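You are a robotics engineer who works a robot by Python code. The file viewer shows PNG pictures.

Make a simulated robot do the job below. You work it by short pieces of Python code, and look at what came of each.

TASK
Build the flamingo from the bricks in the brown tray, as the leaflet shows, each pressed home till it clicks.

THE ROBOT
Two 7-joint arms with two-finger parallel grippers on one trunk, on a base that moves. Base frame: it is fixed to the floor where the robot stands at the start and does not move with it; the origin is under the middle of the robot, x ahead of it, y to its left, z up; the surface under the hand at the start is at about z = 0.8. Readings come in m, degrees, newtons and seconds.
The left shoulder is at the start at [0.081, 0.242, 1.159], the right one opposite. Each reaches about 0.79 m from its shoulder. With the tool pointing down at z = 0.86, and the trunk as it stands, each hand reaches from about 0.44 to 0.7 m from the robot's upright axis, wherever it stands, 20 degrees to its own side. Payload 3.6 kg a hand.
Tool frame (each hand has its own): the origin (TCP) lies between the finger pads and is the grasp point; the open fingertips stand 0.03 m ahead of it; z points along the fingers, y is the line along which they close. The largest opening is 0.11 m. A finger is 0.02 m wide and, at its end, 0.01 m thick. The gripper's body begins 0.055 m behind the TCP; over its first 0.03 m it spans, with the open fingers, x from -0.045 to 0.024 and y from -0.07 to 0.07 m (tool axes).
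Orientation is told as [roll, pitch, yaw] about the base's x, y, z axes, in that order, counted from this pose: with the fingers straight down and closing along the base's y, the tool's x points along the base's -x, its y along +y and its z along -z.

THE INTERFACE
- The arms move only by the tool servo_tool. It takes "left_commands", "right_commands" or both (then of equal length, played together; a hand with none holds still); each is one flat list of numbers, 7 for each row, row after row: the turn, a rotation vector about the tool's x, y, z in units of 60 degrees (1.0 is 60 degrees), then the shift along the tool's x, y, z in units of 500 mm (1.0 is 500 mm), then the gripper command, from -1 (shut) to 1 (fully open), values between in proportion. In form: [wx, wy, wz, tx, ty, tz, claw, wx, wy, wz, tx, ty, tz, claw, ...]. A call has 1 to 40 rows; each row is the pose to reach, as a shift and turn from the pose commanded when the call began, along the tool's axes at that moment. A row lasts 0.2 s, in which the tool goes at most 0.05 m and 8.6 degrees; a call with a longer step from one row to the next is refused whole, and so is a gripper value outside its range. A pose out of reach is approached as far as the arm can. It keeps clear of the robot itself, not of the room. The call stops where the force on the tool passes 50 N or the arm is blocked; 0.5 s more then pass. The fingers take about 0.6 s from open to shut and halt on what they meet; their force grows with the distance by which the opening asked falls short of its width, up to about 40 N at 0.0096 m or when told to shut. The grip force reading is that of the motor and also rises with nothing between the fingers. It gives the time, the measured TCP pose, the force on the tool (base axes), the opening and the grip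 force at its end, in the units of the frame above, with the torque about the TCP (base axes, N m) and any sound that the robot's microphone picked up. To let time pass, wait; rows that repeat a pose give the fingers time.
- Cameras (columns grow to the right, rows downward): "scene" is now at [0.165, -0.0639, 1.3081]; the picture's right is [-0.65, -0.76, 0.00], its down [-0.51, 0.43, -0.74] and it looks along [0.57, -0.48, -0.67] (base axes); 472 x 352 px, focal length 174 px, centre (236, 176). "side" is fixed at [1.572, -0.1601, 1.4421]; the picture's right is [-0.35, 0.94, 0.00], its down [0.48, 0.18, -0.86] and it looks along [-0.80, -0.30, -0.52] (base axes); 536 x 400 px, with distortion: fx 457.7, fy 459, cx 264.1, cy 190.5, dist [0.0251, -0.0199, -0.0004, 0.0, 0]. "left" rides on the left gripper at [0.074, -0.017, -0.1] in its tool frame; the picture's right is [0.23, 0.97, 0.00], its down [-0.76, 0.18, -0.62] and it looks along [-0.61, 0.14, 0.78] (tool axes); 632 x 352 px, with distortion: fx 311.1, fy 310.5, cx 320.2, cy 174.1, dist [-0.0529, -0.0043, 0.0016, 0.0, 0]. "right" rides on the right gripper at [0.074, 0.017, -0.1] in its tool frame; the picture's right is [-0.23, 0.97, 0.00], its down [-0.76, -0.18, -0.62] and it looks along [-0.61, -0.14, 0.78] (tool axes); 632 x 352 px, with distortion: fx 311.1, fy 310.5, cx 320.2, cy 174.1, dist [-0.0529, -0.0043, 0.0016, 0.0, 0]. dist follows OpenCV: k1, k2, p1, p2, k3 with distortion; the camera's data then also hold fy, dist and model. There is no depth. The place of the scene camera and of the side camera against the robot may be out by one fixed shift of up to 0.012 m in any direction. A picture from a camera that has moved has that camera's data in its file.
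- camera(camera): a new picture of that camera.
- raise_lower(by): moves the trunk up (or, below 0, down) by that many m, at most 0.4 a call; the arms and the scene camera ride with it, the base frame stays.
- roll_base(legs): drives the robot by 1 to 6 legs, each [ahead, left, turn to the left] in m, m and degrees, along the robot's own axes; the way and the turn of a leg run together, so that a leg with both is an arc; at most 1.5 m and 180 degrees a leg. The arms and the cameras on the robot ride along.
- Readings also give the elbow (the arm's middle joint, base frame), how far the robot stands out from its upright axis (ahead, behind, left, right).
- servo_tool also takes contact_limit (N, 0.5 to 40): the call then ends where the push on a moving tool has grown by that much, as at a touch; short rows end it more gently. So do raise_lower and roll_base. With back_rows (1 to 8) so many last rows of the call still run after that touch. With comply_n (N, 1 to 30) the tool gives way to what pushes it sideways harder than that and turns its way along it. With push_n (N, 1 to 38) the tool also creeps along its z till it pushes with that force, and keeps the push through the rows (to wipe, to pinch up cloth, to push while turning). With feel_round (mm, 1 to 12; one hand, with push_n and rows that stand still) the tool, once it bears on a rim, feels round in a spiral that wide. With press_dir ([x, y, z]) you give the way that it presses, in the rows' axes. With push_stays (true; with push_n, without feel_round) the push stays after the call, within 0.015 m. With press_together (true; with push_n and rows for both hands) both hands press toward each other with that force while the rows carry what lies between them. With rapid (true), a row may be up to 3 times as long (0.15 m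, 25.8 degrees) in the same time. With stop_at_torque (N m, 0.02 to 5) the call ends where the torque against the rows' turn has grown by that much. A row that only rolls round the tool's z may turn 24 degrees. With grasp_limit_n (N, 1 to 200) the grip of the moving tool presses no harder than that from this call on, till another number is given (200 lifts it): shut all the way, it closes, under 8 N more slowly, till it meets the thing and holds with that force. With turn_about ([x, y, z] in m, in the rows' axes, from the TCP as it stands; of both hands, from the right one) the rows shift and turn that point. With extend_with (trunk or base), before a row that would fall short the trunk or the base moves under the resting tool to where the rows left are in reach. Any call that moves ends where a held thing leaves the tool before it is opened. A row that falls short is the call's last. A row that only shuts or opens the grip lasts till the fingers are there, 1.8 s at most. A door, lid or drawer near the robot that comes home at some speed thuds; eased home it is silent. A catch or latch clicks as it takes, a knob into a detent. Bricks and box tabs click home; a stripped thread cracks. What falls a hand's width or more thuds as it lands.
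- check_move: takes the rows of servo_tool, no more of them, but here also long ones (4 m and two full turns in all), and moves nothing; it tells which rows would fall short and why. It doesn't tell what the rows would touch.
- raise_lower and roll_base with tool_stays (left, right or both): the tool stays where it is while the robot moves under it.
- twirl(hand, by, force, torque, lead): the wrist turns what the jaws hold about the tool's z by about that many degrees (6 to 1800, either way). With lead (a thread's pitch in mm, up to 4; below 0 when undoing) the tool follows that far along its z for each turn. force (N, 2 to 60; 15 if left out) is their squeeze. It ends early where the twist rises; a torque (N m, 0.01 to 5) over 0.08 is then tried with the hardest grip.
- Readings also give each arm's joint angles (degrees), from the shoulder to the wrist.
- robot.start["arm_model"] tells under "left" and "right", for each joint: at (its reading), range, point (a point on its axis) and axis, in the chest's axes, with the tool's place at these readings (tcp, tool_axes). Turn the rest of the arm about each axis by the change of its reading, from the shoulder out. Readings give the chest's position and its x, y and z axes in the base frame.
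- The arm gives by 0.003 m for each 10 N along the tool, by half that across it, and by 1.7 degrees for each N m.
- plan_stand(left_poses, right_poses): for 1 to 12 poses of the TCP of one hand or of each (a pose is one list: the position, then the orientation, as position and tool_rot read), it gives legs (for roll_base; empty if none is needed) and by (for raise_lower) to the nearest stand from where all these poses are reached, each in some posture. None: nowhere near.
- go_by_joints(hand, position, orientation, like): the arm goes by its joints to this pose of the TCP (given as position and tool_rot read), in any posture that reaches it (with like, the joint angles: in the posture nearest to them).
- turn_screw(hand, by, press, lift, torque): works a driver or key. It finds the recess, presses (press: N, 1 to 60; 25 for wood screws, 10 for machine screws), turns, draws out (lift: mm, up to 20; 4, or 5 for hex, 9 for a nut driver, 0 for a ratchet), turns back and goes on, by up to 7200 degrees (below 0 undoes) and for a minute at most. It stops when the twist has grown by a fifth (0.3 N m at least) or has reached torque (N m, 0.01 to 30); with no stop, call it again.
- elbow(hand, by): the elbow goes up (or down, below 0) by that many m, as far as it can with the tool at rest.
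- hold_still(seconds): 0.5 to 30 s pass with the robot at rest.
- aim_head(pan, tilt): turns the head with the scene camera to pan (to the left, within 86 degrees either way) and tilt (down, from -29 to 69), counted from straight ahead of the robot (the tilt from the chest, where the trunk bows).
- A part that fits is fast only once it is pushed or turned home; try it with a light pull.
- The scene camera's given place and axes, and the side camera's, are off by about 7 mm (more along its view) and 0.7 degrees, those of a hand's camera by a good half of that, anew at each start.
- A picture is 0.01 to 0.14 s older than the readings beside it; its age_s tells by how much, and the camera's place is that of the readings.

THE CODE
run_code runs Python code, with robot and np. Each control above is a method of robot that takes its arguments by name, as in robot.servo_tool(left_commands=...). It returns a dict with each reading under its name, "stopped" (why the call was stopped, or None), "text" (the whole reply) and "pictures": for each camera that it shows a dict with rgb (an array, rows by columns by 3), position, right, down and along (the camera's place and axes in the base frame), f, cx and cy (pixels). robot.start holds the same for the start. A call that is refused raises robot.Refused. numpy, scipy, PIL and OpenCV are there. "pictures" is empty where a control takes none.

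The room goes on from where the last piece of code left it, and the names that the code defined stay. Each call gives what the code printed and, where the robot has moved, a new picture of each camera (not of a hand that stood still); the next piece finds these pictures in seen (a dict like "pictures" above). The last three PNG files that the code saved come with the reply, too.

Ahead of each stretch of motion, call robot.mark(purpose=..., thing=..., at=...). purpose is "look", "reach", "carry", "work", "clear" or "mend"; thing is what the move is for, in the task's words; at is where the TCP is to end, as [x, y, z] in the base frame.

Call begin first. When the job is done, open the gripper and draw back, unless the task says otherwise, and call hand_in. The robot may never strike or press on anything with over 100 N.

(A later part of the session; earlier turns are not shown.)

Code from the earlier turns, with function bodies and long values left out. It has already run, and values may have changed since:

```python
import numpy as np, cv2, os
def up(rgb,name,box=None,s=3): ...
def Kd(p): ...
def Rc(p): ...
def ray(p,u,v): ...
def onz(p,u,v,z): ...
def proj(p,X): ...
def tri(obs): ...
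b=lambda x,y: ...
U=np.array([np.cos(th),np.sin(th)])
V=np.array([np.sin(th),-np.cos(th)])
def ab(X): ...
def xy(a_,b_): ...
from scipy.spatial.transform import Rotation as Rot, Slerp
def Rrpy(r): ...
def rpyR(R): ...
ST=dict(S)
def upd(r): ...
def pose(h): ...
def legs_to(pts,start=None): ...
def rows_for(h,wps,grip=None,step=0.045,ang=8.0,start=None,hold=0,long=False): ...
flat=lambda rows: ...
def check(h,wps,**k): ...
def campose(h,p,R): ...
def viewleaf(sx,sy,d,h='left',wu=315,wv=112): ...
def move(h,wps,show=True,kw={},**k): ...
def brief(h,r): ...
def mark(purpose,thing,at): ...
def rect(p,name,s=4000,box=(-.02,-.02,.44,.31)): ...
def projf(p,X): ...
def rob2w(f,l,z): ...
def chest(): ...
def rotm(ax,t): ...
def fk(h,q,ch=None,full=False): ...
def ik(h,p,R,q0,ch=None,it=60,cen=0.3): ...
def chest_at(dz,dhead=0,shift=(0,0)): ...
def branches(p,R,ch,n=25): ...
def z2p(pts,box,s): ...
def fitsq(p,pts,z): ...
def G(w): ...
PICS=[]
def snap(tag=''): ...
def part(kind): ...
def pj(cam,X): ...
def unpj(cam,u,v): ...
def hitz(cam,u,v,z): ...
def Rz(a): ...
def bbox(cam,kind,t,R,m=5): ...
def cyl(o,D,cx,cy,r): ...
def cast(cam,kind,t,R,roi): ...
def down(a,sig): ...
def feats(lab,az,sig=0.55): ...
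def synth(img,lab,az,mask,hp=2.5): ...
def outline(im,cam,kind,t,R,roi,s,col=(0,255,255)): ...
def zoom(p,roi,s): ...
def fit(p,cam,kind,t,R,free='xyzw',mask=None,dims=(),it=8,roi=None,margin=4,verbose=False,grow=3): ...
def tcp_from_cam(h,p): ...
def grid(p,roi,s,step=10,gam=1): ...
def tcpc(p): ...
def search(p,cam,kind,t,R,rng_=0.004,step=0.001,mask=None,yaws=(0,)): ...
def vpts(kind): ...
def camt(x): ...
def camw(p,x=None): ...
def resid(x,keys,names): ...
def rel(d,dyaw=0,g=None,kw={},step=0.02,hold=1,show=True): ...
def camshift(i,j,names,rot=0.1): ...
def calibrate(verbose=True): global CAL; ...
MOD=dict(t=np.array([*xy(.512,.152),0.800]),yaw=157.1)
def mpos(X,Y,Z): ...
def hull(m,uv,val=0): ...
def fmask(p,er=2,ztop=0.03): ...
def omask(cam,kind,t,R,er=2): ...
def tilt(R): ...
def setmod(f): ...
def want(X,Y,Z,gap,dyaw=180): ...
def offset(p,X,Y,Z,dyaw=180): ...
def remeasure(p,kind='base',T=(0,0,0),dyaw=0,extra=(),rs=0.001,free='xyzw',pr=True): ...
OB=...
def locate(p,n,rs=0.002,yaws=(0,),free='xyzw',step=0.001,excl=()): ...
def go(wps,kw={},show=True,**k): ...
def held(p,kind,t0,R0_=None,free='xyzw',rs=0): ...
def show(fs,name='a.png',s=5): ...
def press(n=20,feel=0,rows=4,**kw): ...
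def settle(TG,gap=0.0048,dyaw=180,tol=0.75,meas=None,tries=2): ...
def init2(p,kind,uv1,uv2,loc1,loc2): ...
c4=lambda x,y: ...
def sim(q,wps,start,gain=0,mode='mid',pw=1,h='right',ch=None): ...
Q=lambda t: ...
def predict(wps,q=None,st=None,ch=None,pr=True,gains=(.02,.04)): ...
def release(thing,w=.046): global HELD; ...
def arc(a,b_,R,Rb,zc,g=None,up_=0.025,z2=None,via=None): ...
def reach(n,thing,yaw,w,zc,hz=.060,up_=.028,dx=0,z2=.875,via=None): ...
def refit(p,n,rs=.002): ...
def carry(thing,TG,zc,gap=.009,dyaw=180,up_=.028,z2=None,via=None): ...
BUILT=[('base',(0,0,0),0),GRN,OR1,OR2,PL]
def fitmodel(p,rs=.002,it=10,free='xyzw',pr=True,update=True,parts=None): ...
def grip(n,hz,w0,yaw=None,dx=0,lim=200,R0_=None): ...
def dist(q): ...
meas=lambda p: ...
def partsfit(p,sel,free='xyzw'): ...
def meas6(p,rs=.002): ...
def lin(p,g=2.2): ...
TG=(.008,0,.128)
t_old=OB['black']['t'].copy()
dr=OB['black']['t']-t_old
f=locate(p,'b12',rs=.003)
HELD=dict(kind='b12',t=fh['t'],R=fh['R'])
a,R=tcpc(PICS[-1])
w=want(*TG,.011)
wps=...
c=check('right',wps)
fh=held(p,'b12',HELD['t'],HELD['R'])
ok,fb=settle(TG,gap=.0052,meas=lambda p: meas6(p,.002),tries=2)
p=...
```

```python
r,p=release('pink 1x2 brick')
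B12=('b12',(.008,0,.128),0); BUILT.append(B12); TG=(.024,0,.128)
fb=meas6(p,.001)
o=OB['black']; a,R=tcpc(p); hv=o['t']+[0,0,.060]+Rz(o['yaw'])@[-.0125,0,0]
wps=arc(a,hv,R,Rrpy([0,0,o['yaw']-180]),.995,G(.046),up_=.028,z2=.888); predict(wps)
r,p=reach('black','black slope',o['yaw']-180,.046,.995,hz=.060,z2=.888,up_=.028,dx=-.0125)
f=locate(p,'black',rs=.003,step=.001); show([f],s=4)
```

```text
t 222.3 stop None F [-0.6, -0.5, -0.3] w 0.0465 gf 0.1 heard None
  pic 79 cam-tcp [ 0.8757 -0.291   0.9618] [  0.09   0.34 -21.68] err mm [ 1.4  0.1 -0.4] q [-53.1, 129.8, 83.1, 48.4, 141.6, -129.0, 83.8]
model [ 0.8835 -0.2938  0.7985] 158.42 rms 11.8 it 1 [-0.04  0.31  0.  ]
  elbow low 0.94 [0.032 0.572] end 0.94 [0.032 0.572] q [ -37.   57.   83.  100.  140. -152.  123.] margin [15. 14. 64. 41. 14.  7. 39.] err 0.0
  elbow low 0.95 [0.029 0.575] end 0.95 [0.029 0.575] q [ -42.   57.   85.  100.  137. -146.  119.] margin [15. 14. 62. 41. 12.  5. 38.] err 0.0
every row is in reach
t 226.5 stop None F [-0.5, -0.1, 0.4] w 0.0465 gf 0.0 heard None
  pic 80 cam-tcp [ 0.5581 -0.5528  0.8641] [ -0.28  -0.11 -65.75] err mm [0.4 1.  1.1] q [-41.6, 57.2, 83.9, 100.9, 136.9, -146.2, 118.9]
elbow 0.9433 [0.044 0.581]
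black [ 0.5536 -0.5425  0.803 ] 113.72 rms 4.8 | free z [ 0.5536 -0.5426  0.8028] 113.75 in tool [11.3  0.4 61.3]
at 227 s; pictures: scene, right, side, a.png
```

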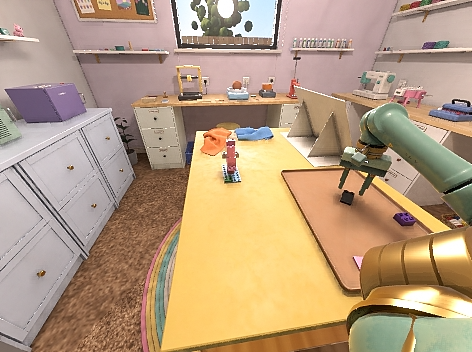

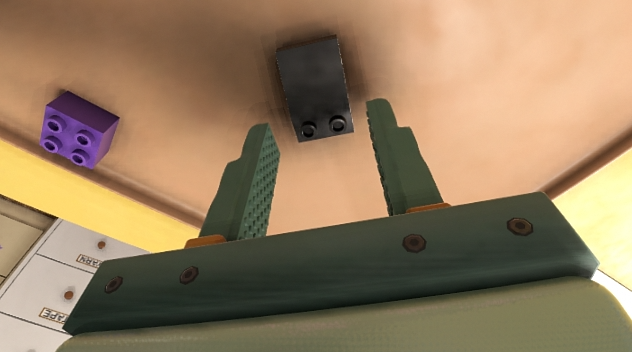

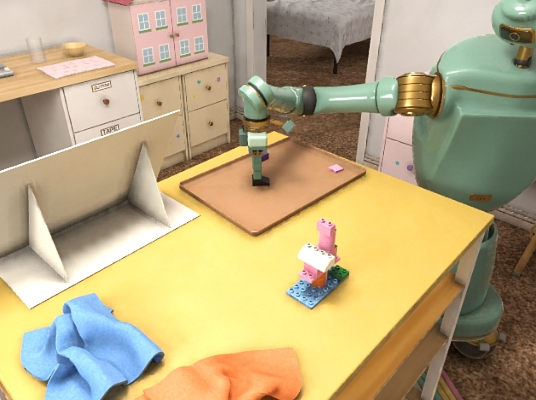

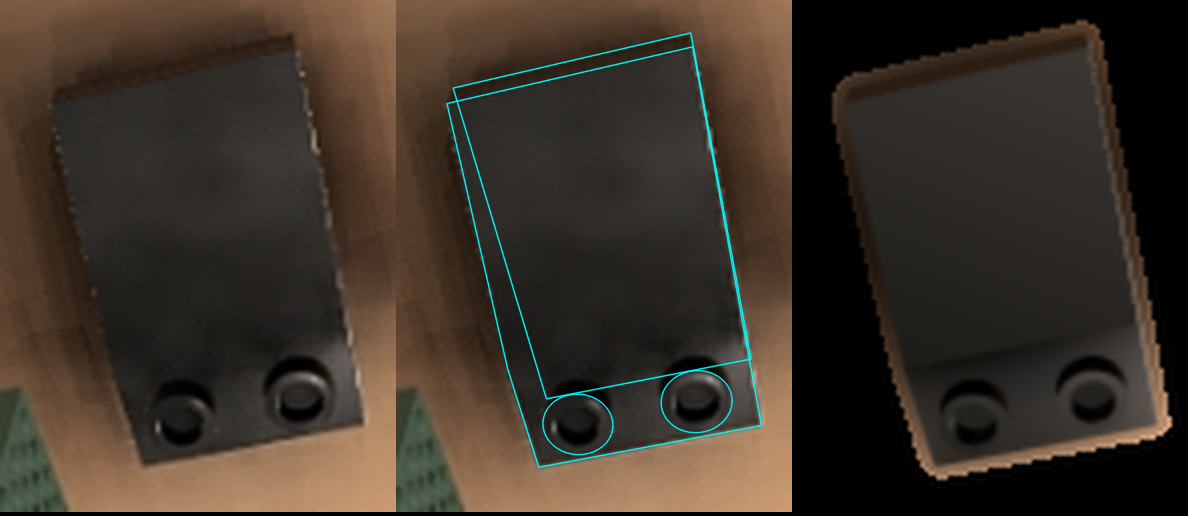

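```python
fh=grip('black',.0355,.040,yaw=OB['black']['yaw']-180,dx=-.0122,lim=38); assert 0.028<ST['right_grip_width']<0.033
HELD=dict(kind='black',t=fh['t'],R=fh['R']); TG=(.040,0,.128); BIAS=np.array([.006,0,0])
a,R=tcpc(PICS[-1]); w=want(*(np.array(TG)+BIAS),.011,0)
for via in(None,[*xy(.41,.37),.915]):
    wps=arc(a,w[0],R,w[1],.878,up_=.028,z2=w[0][2]+.010,via=via); print(check('right',wps)); predict(wps)
```

```text
t 228.4 stop None F [-0.5, 0.1, 0.2] w 0.0303 gf 40.3 heard None
  pic 81 cam-tcp [ 0.5586 -0.5551  0.8397] [  0.43  -0.01 -66.59] err mm [ 0.1 -1.4  1.2] q [-40.0, 55.5, 80.6, 100.7, 131.1, -140.4, 114.0]
held [13.11 -0.11 35.65] [  0.     0.   179.91] rms 3.9
every row is in reach
  elbow low 0.952 [0.025 0.577] end 1.102 [0.243 0.34 ] q [ -46.  126.   75.   59.  145. -126.   88.] margin [16. 21. 60. 43. 17. 23. 54.] err 0.0
  elbow low 0.955 [0.024 0.578] end 1.116 [0.238 0.339] q [ -41.  127.   65.   59.  148. -121.   84.] margin [15. 20. 59. 43. 16. 24. 54.] err 0.0
every row is in reach
  elbow low 0.952 [0.025 0.577] end 1.109 [0.24 0.34] q [ -44.  126.   69.   59.  147. -124.   86.] margin [17. 21. 60. 43. 17. 23. 55.] err 0.0
  elbow low 0.955 [0.024 0.578] end 1.121 [0.237 0.338] q [ -39.  128.   61.   59.  149. -119.   83.] margin [15. 19. 59. 43. 15. 24. 56.] err 0.0
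at 228 s; pictures: scene, right, side
```

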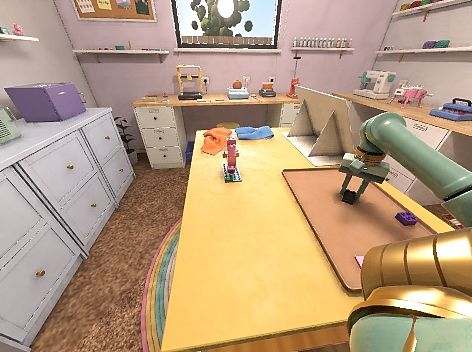

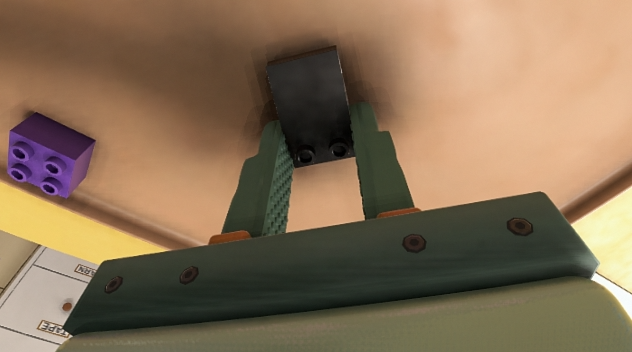

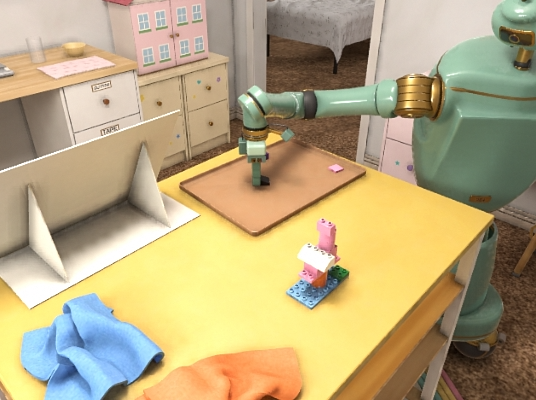

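```python
r,p=carry('black slope',TG,.878,gap=.011,dyaw=0); assert np.linalg.norm(tcpc(p)[0]-w[0])<.008
BIAS=np.array([.0003,0,0])
fh=held(p,'black',HELD['t'],HELD['R'])
fb=meas6(p,.003); print(offset(p,*TG,0)); show([fh,fb],s=4)
```

```text
every row is in reach
t 232.6 stop None F [0.7, 0.8, 0.1] w 0.0303 gf 39.9 heard None
  pic 82 cam-tcp [ 0.8533 -0.2815  0.9716] [ -0.26   0.3  -22.06] err mm [ 1.  -0.1 -1.4] q [-50.5, 125.6, 82.3, 58.9, 144.3, -131.1, 91.9]
held [13.09 -0.21 35.7 ] [  0.     0.   179.55] rms 8.4
model [ 0.8832 -0.2934  0.7999] 158.35 rms 14.1 it 11 [-0.03  0.35  0.  ]
(array([4.8 , 0.03, 8.36]), array([ 0.26, -0.3 , -0.31]))
at 233 s; pictures: scene, right, side, a.png
```

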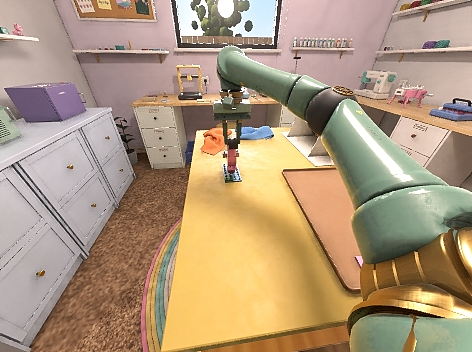

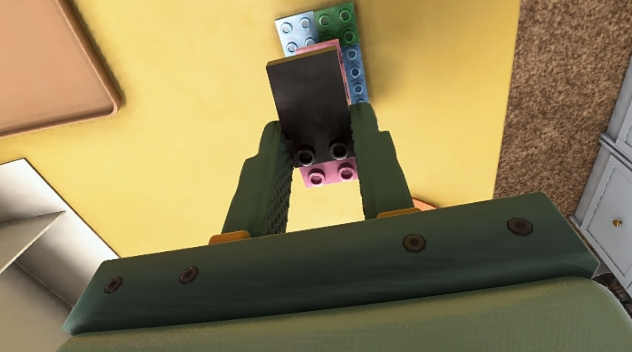

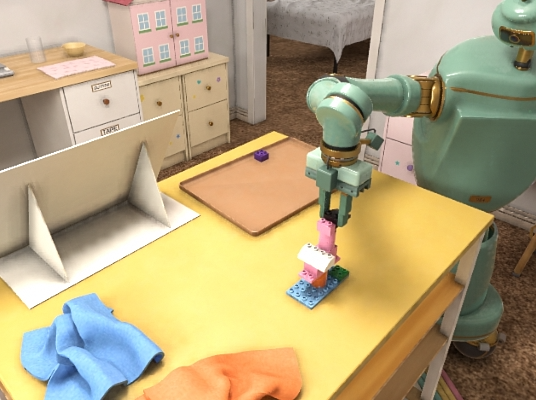

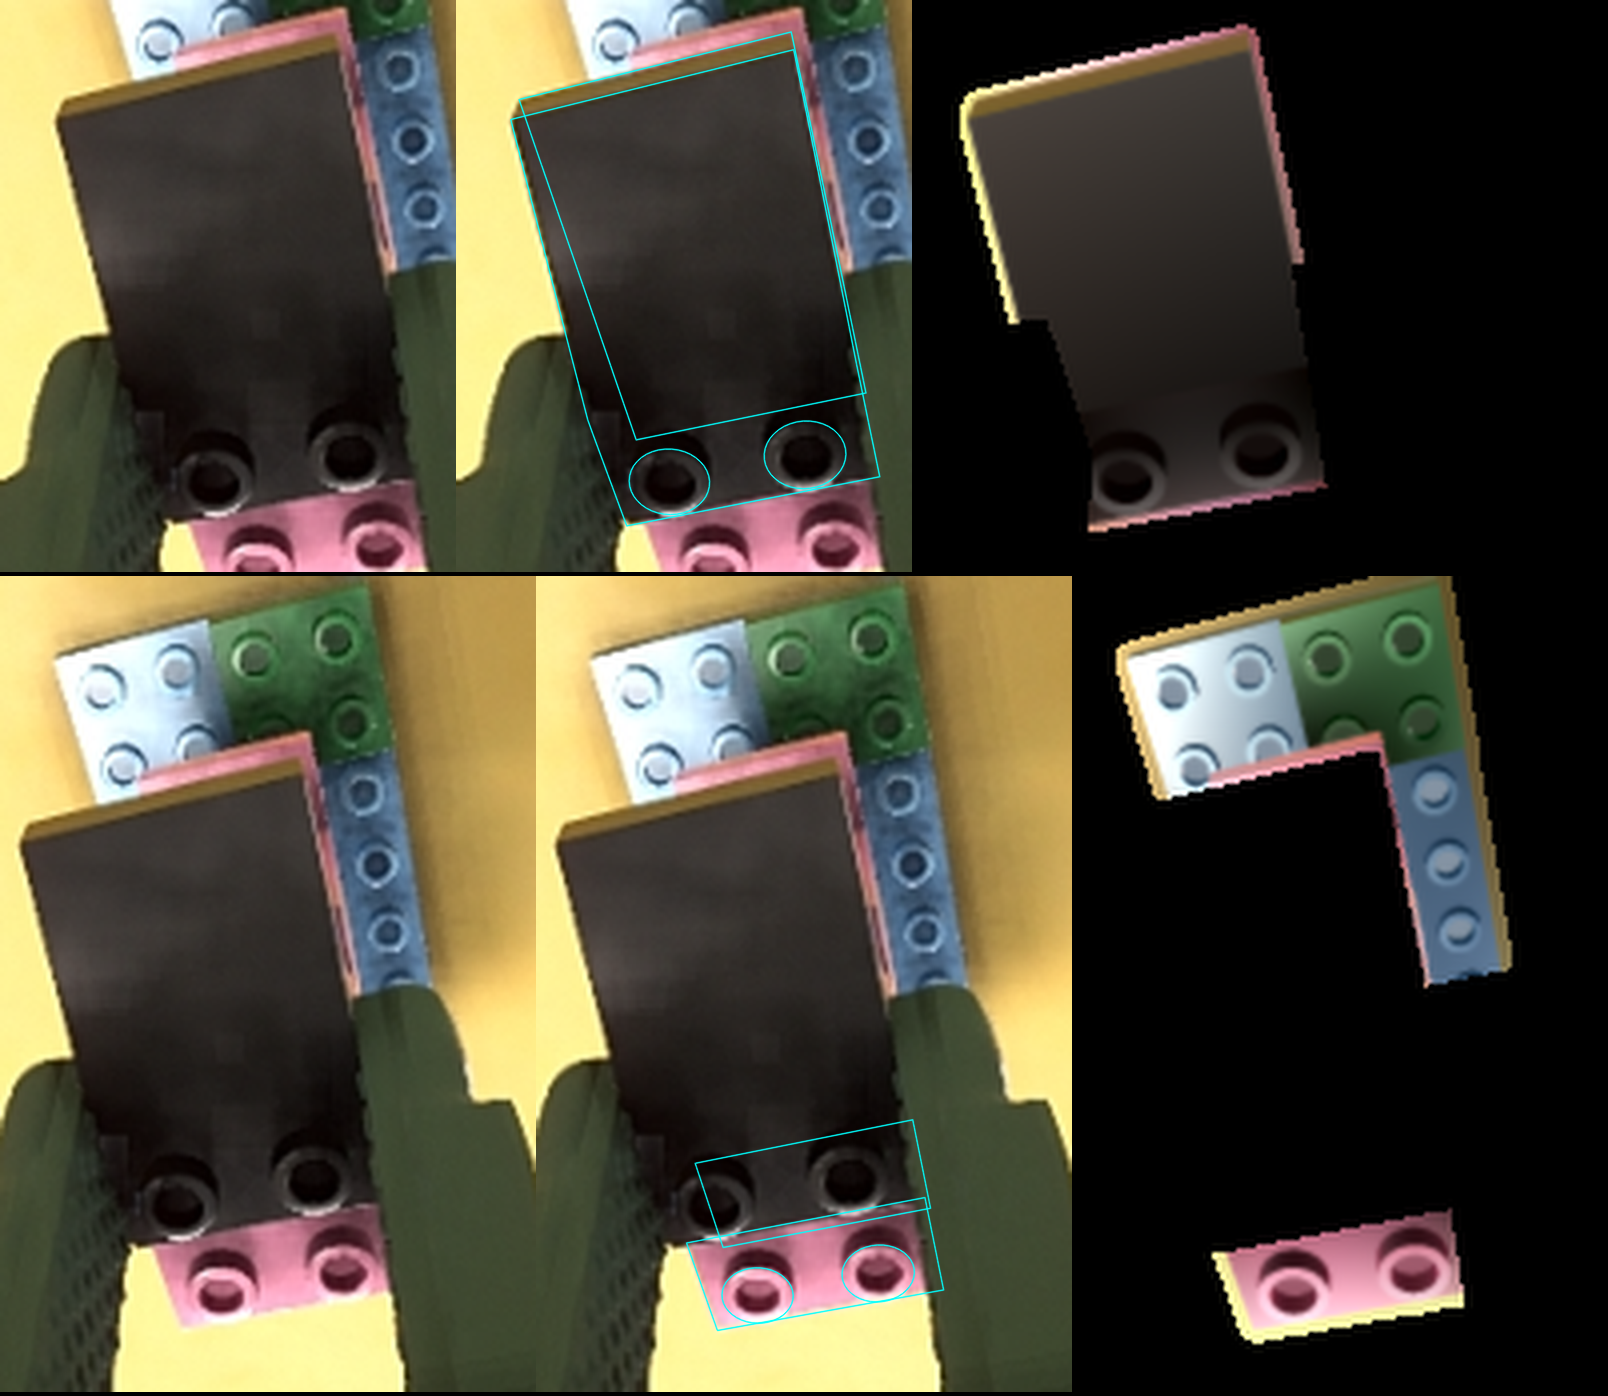

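```python
HELD['t']=(HELD['t']+fh['t'])/2; HELD['R']=Rot.from_matrix([HELD['R'],fh['R']]).mean().as_matrix()
BIAS=np.array([.0006,0,0])
ok,fb=settle(TG,gap=.0056,dyaw=0,meas=lambda p: meas6(p,.002),tries=1); print(ok); p=PICS[-1]
_=partsfit(p,[10]); up(p['rgb'],'a.png',(250,100,390,210),8)
```

```text
t 233.2 stop None F [-0.1, 0.2, 0.1] w 0.0303 gf 40.3 heard None
  pic 83 cam-tcp [ 0.8578 -0.2816  0.9683] [  0.15   0.12 -21.44] err mm [ 0.8  1.3 -0.6] q [-51.2, 126.0, 82.8, 57.8, 143.5, -130.3, 90.1]
model [ 0.8841 -0.293   0.7987] 158.71 rms 13.6 it 8 [-0.05  0.45  0.  ]
offset [ 0.82 -1.07  6.27] [-0.15 -0.12  0.13]
False
b12 [ 0.28 -0.02  0.4 ] [ 0.    0.   -0.42] 10.3
at 233 s; pictures: scene, right, side, a.png
```

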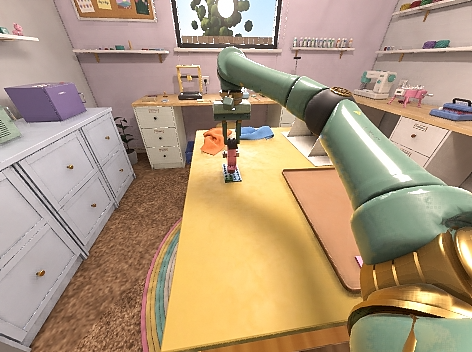

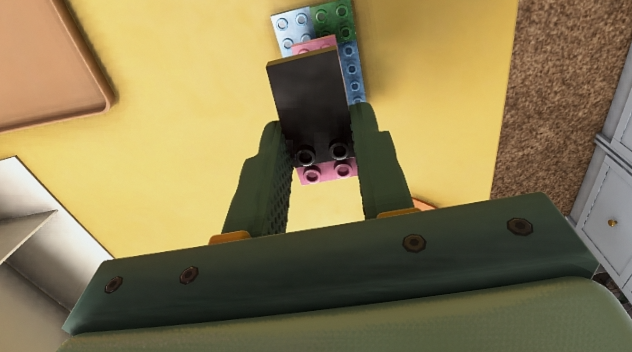

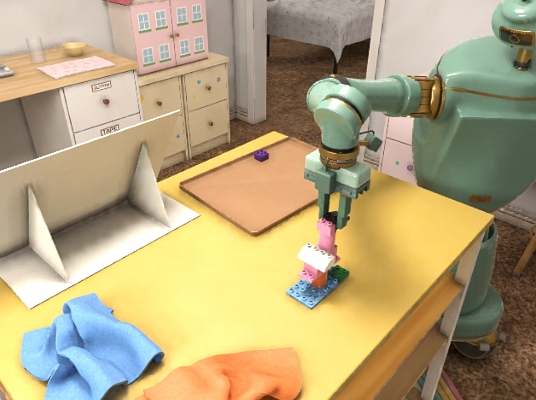

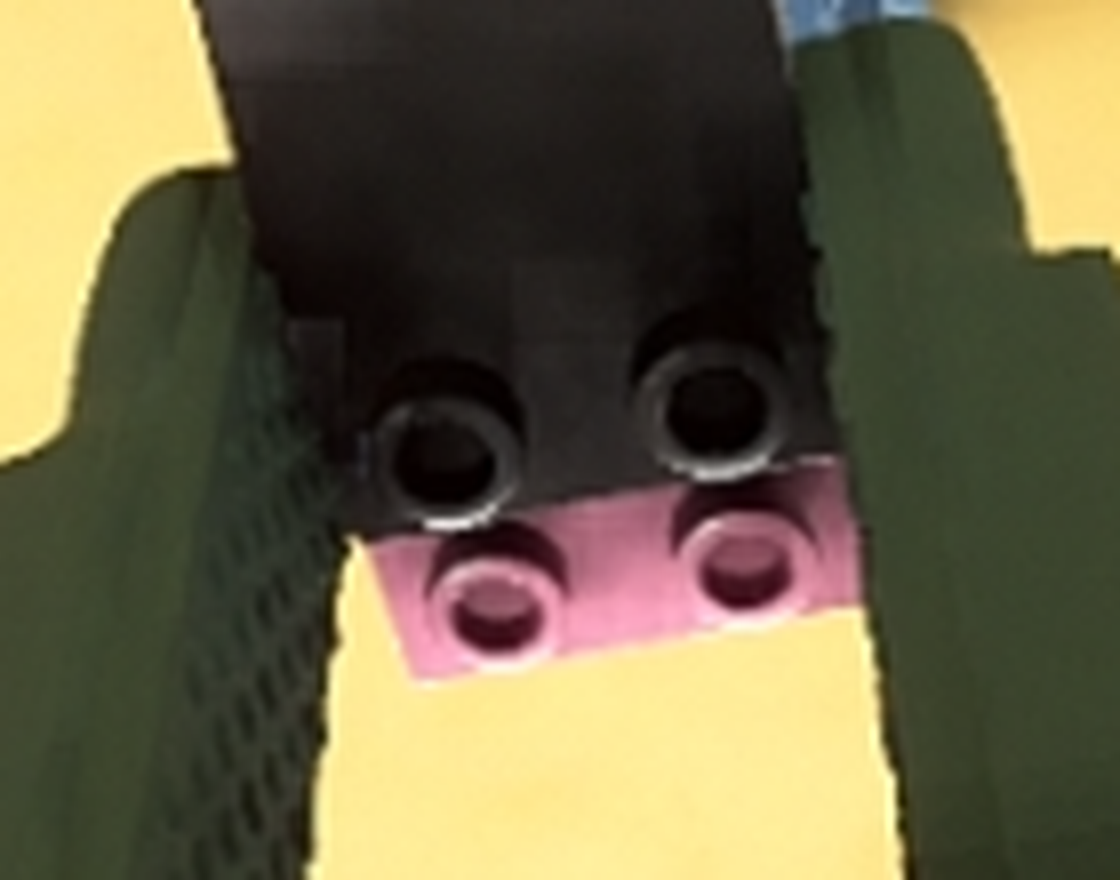

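```python
r,p=rel(Rz(MOD['yaw'])@[-.0006,.0011,-.0012])
fb=meas6(p,.001); d,rv=offset(p,*TG,0); print(d,rv)
if np.hypot(*d[:2])<.8:
    mark('work','black slope',want(*TG,0,0)[0])
    r,p=press(10.5,rows=6,press_dir=[-.06,-.05,1]); up(p['rgb'],'a.png',(220,0,420,220),5)
```

```text
t 233.7 stop None F [0.0, 0.9, 0.1] w 0.0303 gf 40.0 heard None
  pic 84 cam-tcp [ 0.8576 -0.2844  0.9676] [  0.19   0.19 -21.5 ] err mm [-0.3 -1.5  0.5] q [-51.3, 125.9, 82.8, 57.4, 143.3, -130.1, 89.6]
model [ 0.8836 -0.2939  0.7985] 158.64 rms 12.7 it 6 [-0.09  0.36  0.  ]
[0.02 0.47 5.77] [-0.19 -0.19  0.13]
t 235.1 stop None F [-1.6, 0.1, 10.7] T [-0.06, -0.03, -0.04] w 0.0303 HEARD click went None
  pic 85 cam-tcp [ 0.857  -0.2836  0.9634] [  0.28  -0.45 -21.58]
at 235 s; pictures: scene, right, side, a.png
```

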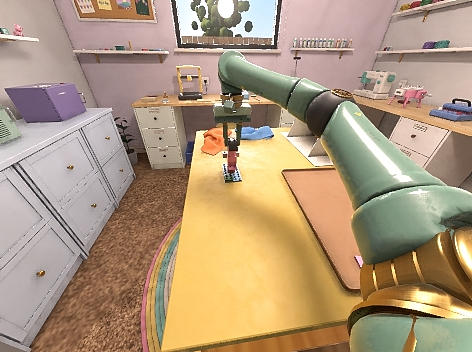

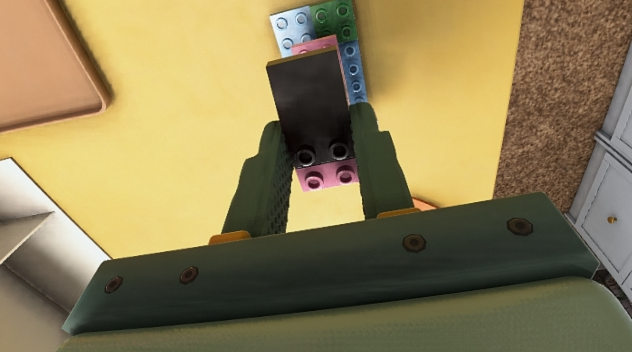

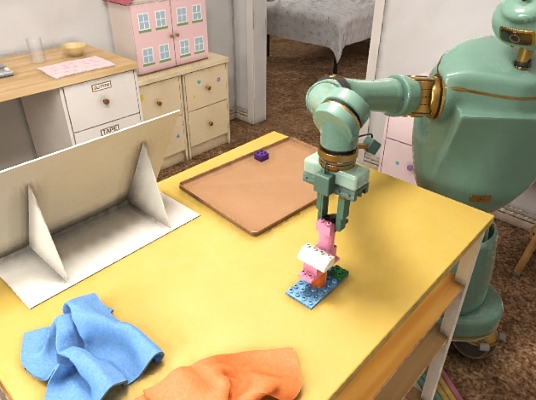

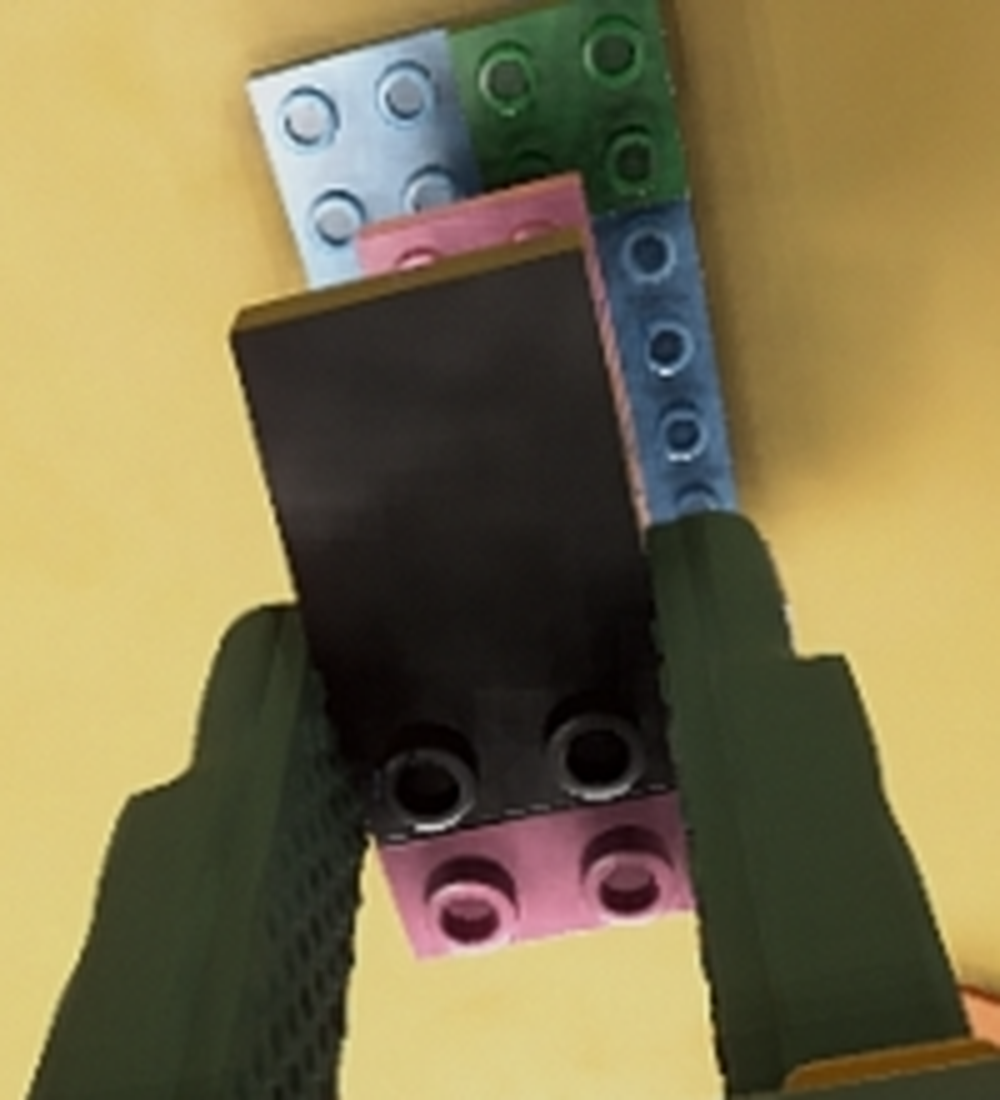

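```python
r,p=release('black slope')
BK=('black',(.040,0,.128),0); BUILT.append(BK); TG=(.016,0,.1472)
fb=meas6(p,.001); _=partsfit(p,[10,11])
o=OB['tile']; o['t']=np.array([.4036,-.3665,.803]); a,R=tcpc(p); print(ab(o['t']))
c0,Rch0=chest()
for sh in((0,-.08),(0,-.11),(-.02,-.10),(-.04,-.08)):
    d=np.array([*(sh[0]*U+sh[1]*V),0]); ch=(c0+d,Rch0); print(sh)
    st=(a+[0,0,.035]+d,R)
    wps=[(np.array([*xy(.30,.33),.90]),Rrpy([0,0,-28]),None,.04),(np.array([*xy(.13,.405),.868]),Rrpy([0,0,-34]),None,.04),(o['t']+[0,0,.05],Rrpy([0,0,-34.3])),(o['t']+[0,0,.031],Rrpy([0,0,-34.3]))]
    q=predict(wps,st=st,ch=ch,gains=(.03,))
    wps2=[wps[2],wps[1],wps[0],(mpos(.016,.05,.20),R,None,.04),(mpos(.016,0,.18),R)]
    predict(wps2,q=q,st=wps[-1][:2],ch=ch,gains=(.03,))
print(robot.plan_stand(right_poses=[[*map(float,o['t']+[0,0,z]),0,0,-34.3] for z in(.031,.06)]+[[*map(float,mpos(.016,0,z)),0,0,-21.5] for z in(.178,.2)])['text'])
```

```text
t 236.0 stop None F [0.0, 0.4, 1.2] w 0.0463 gf 0.0 heard None
  pic 86 cam-tcp [ 0.8571 -0.2852  0.9606] [  0.2   -0.27 -21.53] err mm [ 0.1 -1.7 -1.8] q [-51.8, 125.1, 82.5, 58.8, 142.0, -128.2, 89.0]
model [ 0.8836 -0.2946  0.799 ] 158.98 rms 10.1 it 6 [-0.01  0.51  0.  ]
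b12 [0.1  0.08 0.2 ] [ 0.    0.   -0.57] 9.5
black [ 0.19 -0.29  0.85] [ 0.  0. -0.] 10.2
[0.082 0.413]
(0, -0.08)
  elbow low 0.926 [-0.185  0.471] end 0.926 [-0.185  0.471] q [ -51.   18.   93.  142.  142. -143.   86.] margin [12. 28. 50.  2.  9.  8. 58.] err 0.0
  elbow low 0.951 [-0.185  0.478] end 1.087 [0.236 0.298] q [ -48.  118.   82.   57.  143. -134.   84.] margin [ 2. 29. 48.  2. 16. 18. 72.] err 0.0
(0, -0.11)
  elbow low 0.925 [-0.189  0.438] end 0.925 [-0.189  0.438] q [ -51.   17.   94.  136.  141. -144.   80.] margin [12. 27. 49.  8.  9.  6. 60.] err 0.0
  elbow low 0.95 [-0.191  0.445] end 1.081 [0.231 0.285] q [ -48.  115.   85.   57.  143. -137.   83.] margin [ 2. 32. 46.  8. 15. 15. 76.] err 0.0
(-0.02, -0.1)
  elbow low 0.927 [-0.187  0.459] end 0.927 [-0.187  0.459] q [ -51.   21.   92.  136.  141. -143.   84.] margin [13. 28. 51.  8. 12.  9. 63.] err 0.0
  elbow low 0.952 [-0.188  0.465] end 1.089 [0.22  0.264] q [ -49.  121.   82.   47.  141. -134.   76.] margin [ 2. 26. 49.  8. 18. 19. 78.] err 0.0
(-0.04, -0.08)
  elbow low 0.929 [-0.181  0.489] end 0.929 [-0.181  0.489] q [ -51.   26.   90.  137.  140. -142.   89.] margin [13. 27. 53.  7. 13. 11. 64.] err 0.0
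  elbow low 0.953 [-0.181  0.495] end 1.095 [0.208 0.233] q [ -51.  130.   81.   30.  140. -132.   67.] margin [ 4. 17. 51.  7. 21. 24. 79.] err 0.0
legs: [[0.075, 0.075, 0.0], [0.0, 0.0, 15.0]]
by: 0.0
at 236 s; pictures: scene, right, side
```

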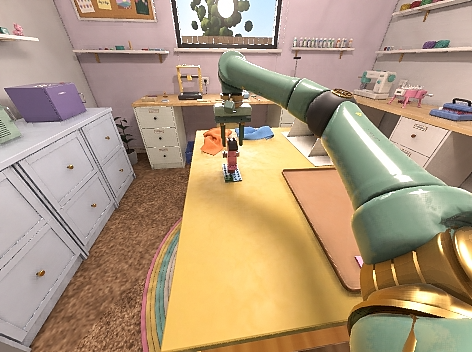

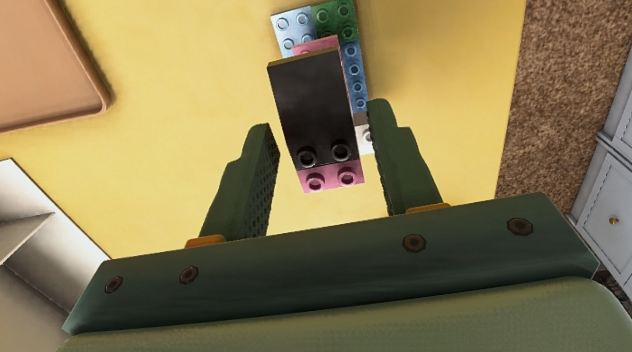

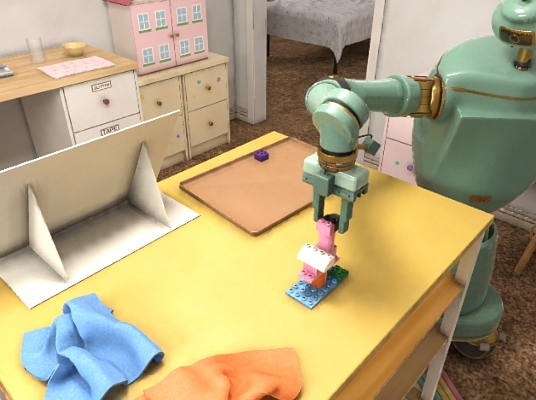

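```python
a,R=tcpc(PICS[-1]); mark('reach','pink tile',o['t']+[0,0,.031])
wps=[(a+[0,0,.03],R,None,.015),(np.array([*xy(.43,.22),.993]),Rrpy([0,0,-24]),None,.03),(np.array([*xy(.33,.32),.92]),Rrpy([0,0,-28]),None,.04)]
c=check('right',wps); print(c); predict(wps)
```

```text
every row is in reach
  elbow low 1.008 [0.148 0.521] end 1.008 [0.148 0.521] q [ -25.   83.   64.  109.  149. -143.  116.] margin [17. 19. 67. 35. 14. 21. 56.] err 0.0
  elbow low 1.001 [0.15  0.519] end 1.001 [0.15  0.519] q [ -15.   83.   55.  109.  151. -146.  119.] margin [18. 19. 68. 35. 13. 18. 53.] err 0.0
at 236 s; pictures: scene, side
```

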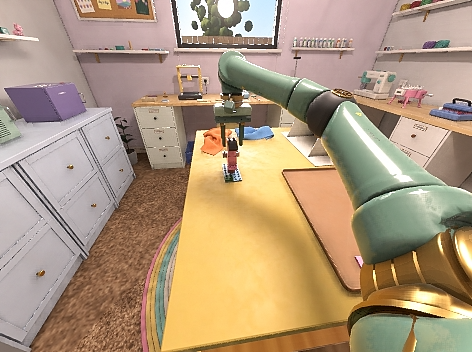

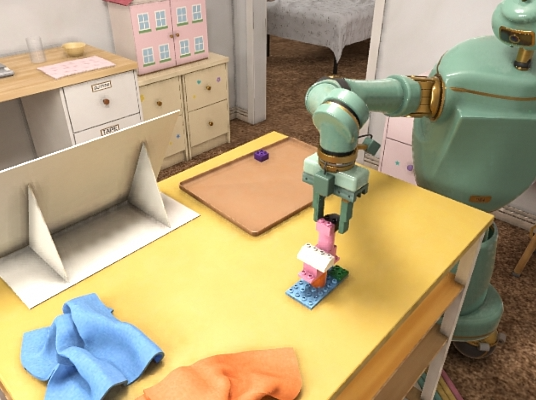

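```python
r,p=go(wps,hold=0)
x,y,hd=ST['robot x, y, heading']; d=-.012*U-.12*V
r=upd(robot.roll_base(legs=legs_to([(x+d[0],y+d[1],hd)]),tool_stays='right')); print(r['stopped'],r['robot x, y, heading'],ab(r['robot x, y, heading']),r['chest axes'],r['right_position'],r['right_joint angles'])
p=snap(); Rt=Rrpy([0,0,-34.3])
wps=[(np.array([*xy(.24,.37),.875]),Rrpy([0,0,-31]),None,.035),(np.array([*xy(.12,.408),.862]),Rt,None,.03),(o['t']+[0,0,.052],Rt,G(.046),.02)]
print(check('right',wps+[(o['t']+[0,0,.031],Rt)])); predict(wps)
```

```text
t 238.9 stop None F [0.7, -0.4, -0.5] w 0.0463 gf 0.1 heard None
  pic 87 cam-tcp [ 0.6713 -0.3742  0.9228] [ -0.28   0.24 -28.35] err mm [2.5 0.1 2.8] q [-30.0, 84.2, 68.9, 108.3, 149.4, -142.3, 115.5]
None [0.1667, 0.1013, 17.6] [-0.315  0.071] [[0.9037, 0.2794, -0.3246], [-0.3003, 0.9537, -0.0153], [0.3053, 0.1113, 0.9457]] [0.6693, -0.3732, 0.924] [-32.3, 73.6, 79.0, 98.0, 157.9, -163.9, 111.3]
every row is in reach
  elbow low 0.938 [-0.186  0.439] end 0.938 [-0.186  0.439] q [ -52.   21.   97.  133.  146. -147.   83.] margin [14. 44. 50. 11.  9.  3. 63.] err 0.0
  elbow low 0.952 [-0.011  0.461] end 0.963 [-0.195  0.442] q [ -58.   20.   96.  133.  140. -136.   75.] margin [ 8. 43. 51. 11. 10.  4. 64.] err 0.0
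at 242 s; pictures: scene, right, left, side
```

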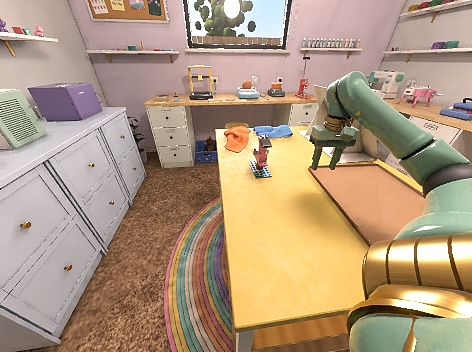

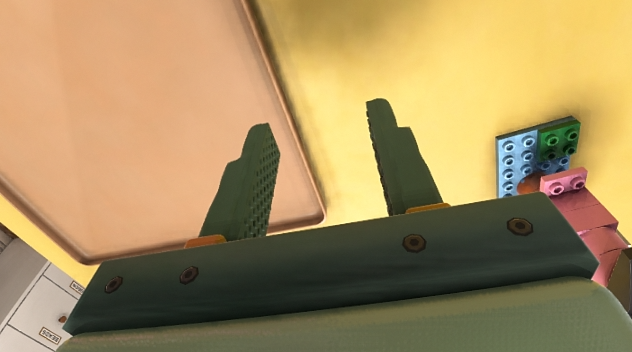

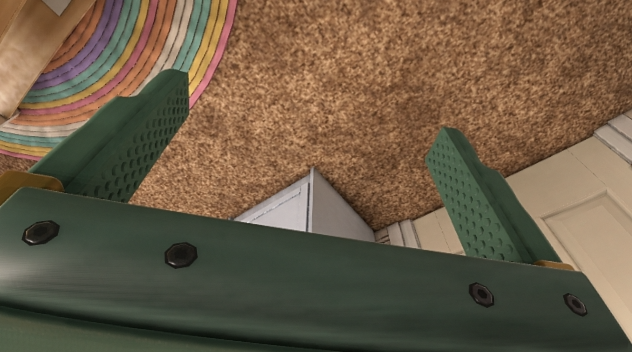

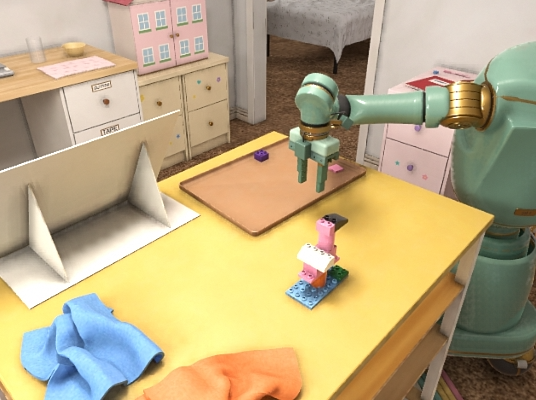

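```python
r,p=go(wps,hold=1); print(r['right_elbow'])
assert np.linalg.norm(tcpc(p)[0]-wps[-1][0])<.008
f=locate(p,'tile',rs=.004,step=.00133); show([f],s=5)
up(PICS[-2]['rgb'],'b.png',(480,100,632,300),7)
```

```text
t 245.6 stop None F [0.2, -0.4, -0.1] w 0.0463 gf 0.1 heard None
  pic 89 cam-tcp [ 0.4028 -0.3675  0.8571] [ -0.23   0.04 -33.95] err mm [-0.8 -1.   2.1] q [-54.5, 20.4, 97.3, 132.9, 144.7, -143.5, 80.2]
[0.1541, -0.3015, 0.9423]
tile [ 0.4048 -0.3682  0.803 ] -34.23 rms 5.6 | free z [ 0.4044 -0.3676  0.8044] -34.29 in tool [-1.4  1.  52.7]
at 246 s; pictures: scene, right, side, a.png, b.png
```

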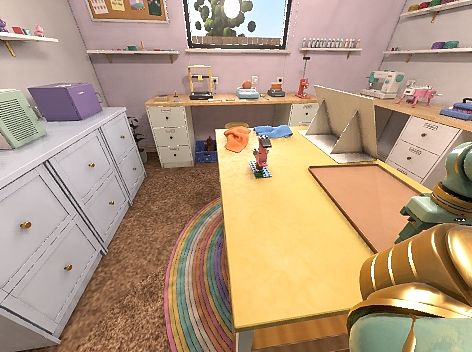

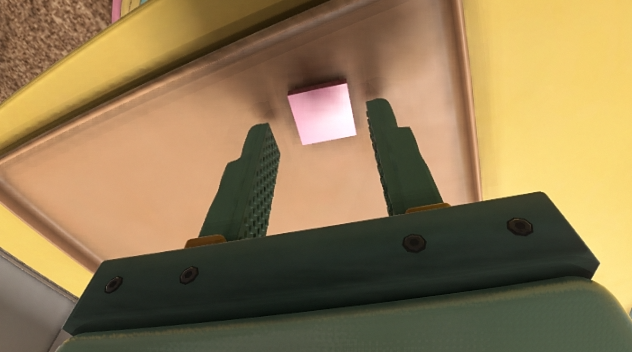

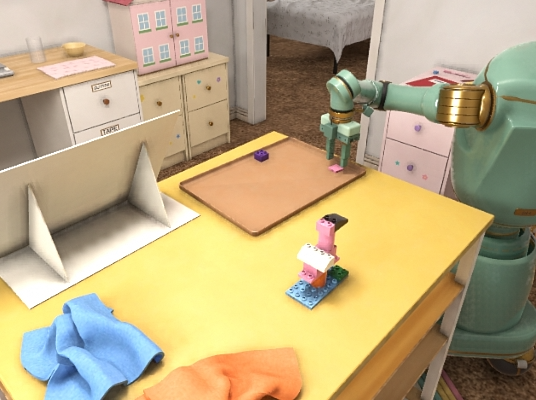

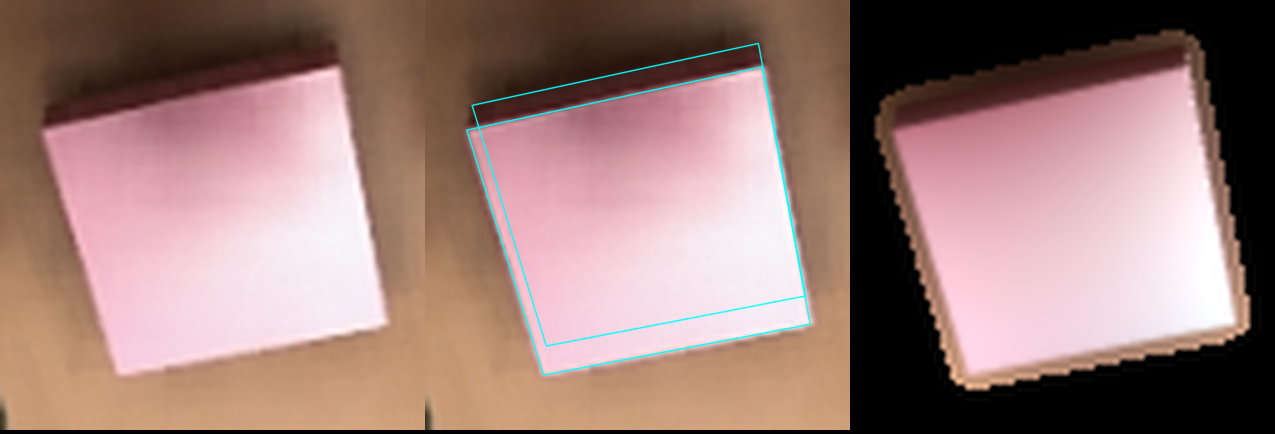

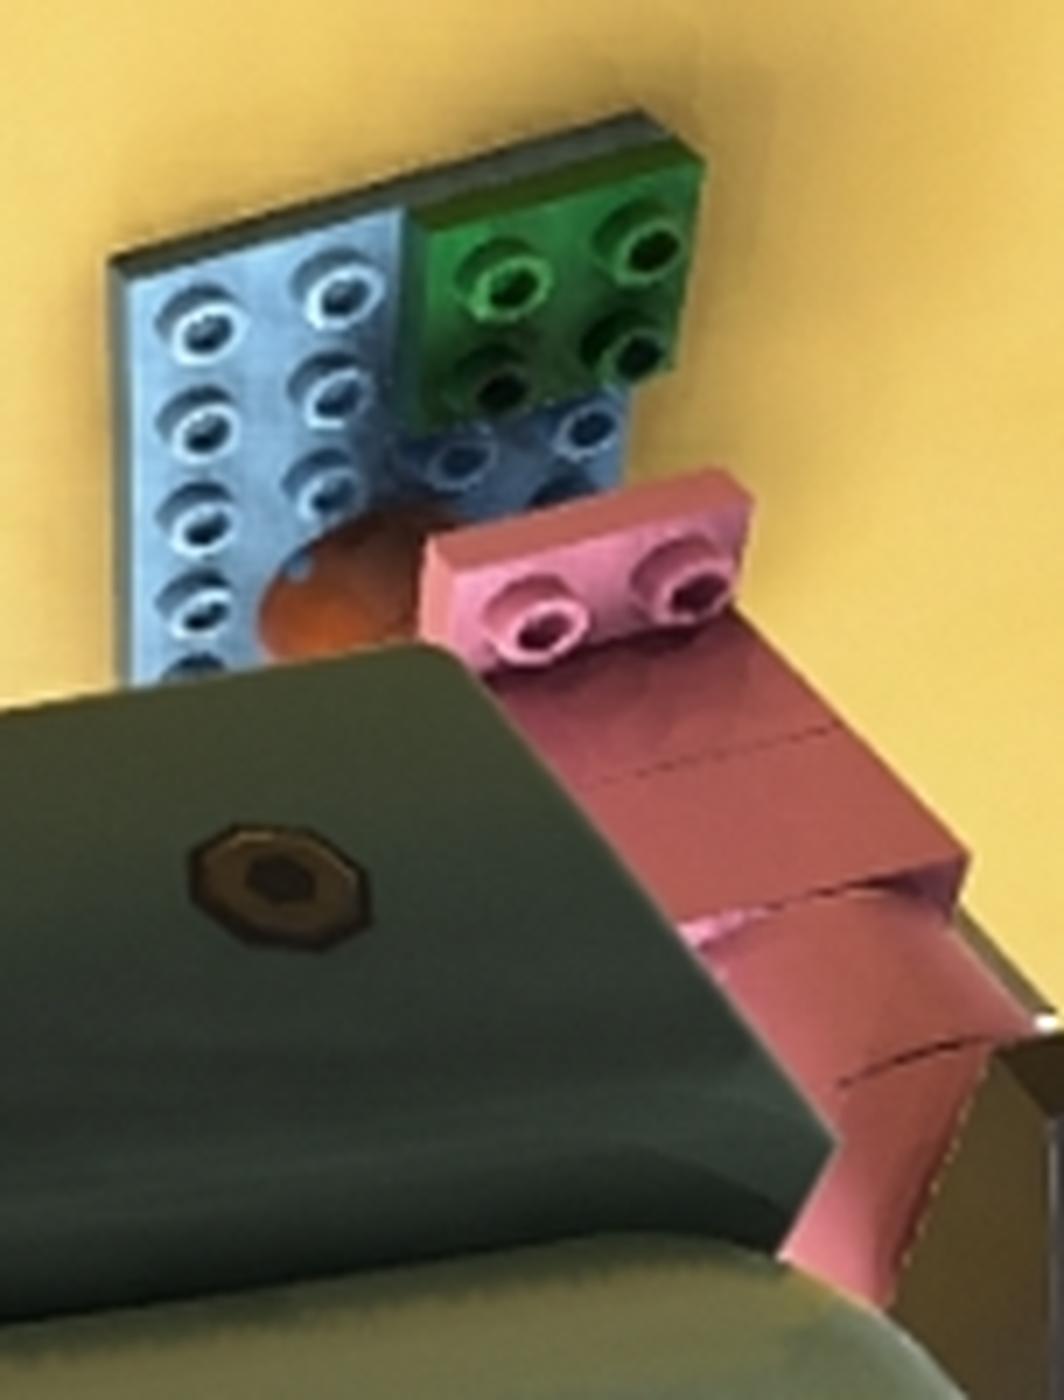

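```python
o=OB['tile']; Rg=Rrpy([0,0,-34.25]); g=np.array([.4046,-.3679,.8035+.0316])
r,p=go([(g,Rg,G(.039),.008)],hold=1)
f,tt=refit(p,'tile')
if 0.0298<tt[2]<0.0324 and abs(tt[1])<.0025 and r['right_ft_force'][2]<2.5:
    a,R=tcpc(p); r,p=go([(a,R,-1)],hold=1,kw=dict(grasp_limit_n=30))
    fh=held(p,'tile',[tt[0],0,tt[2]]); show([f,fh],s=5)
```

```text
t 247.0 stop None F [0.4, -0.9, 0.4] w 0.0388 gf 0.0 heard None
  pic 90 cam-tcp [ 0.4036 -0.3676  0.8332] [  0.09  -0.02 -34.36] err mm [-1.   0.3 -1.9] q [-50.7, 19.2, 93.3, 132.9, 140.0, -143.6, 79.3]
tile [ 0.4041 -0.3665  0.803 ] -34.16 rms 3.4 | free z [ 0.4042 -0.3666  0.8027] -34.2 in tool [ 0.   1.1 30.4]
t 248.0 stop None F [-0.8, 0.0, 0.3] w 0.0307 gf 27.5 heard None
  pic 91 cam-tcp [ 0.404  -0.3682  0.834 ] [  0.29  -0.14 -34.44] err mm [ 0.4 -0.6  0.8] q [-50.6, 19.1, 93.4, 132.8, 140.1, -143.6, 78.8]
held [-0.62 -0.02 30.54] [ 0.    0.   -0.21] rms 3.6
at 248 s; pictures: scene, right, side, a.png
```

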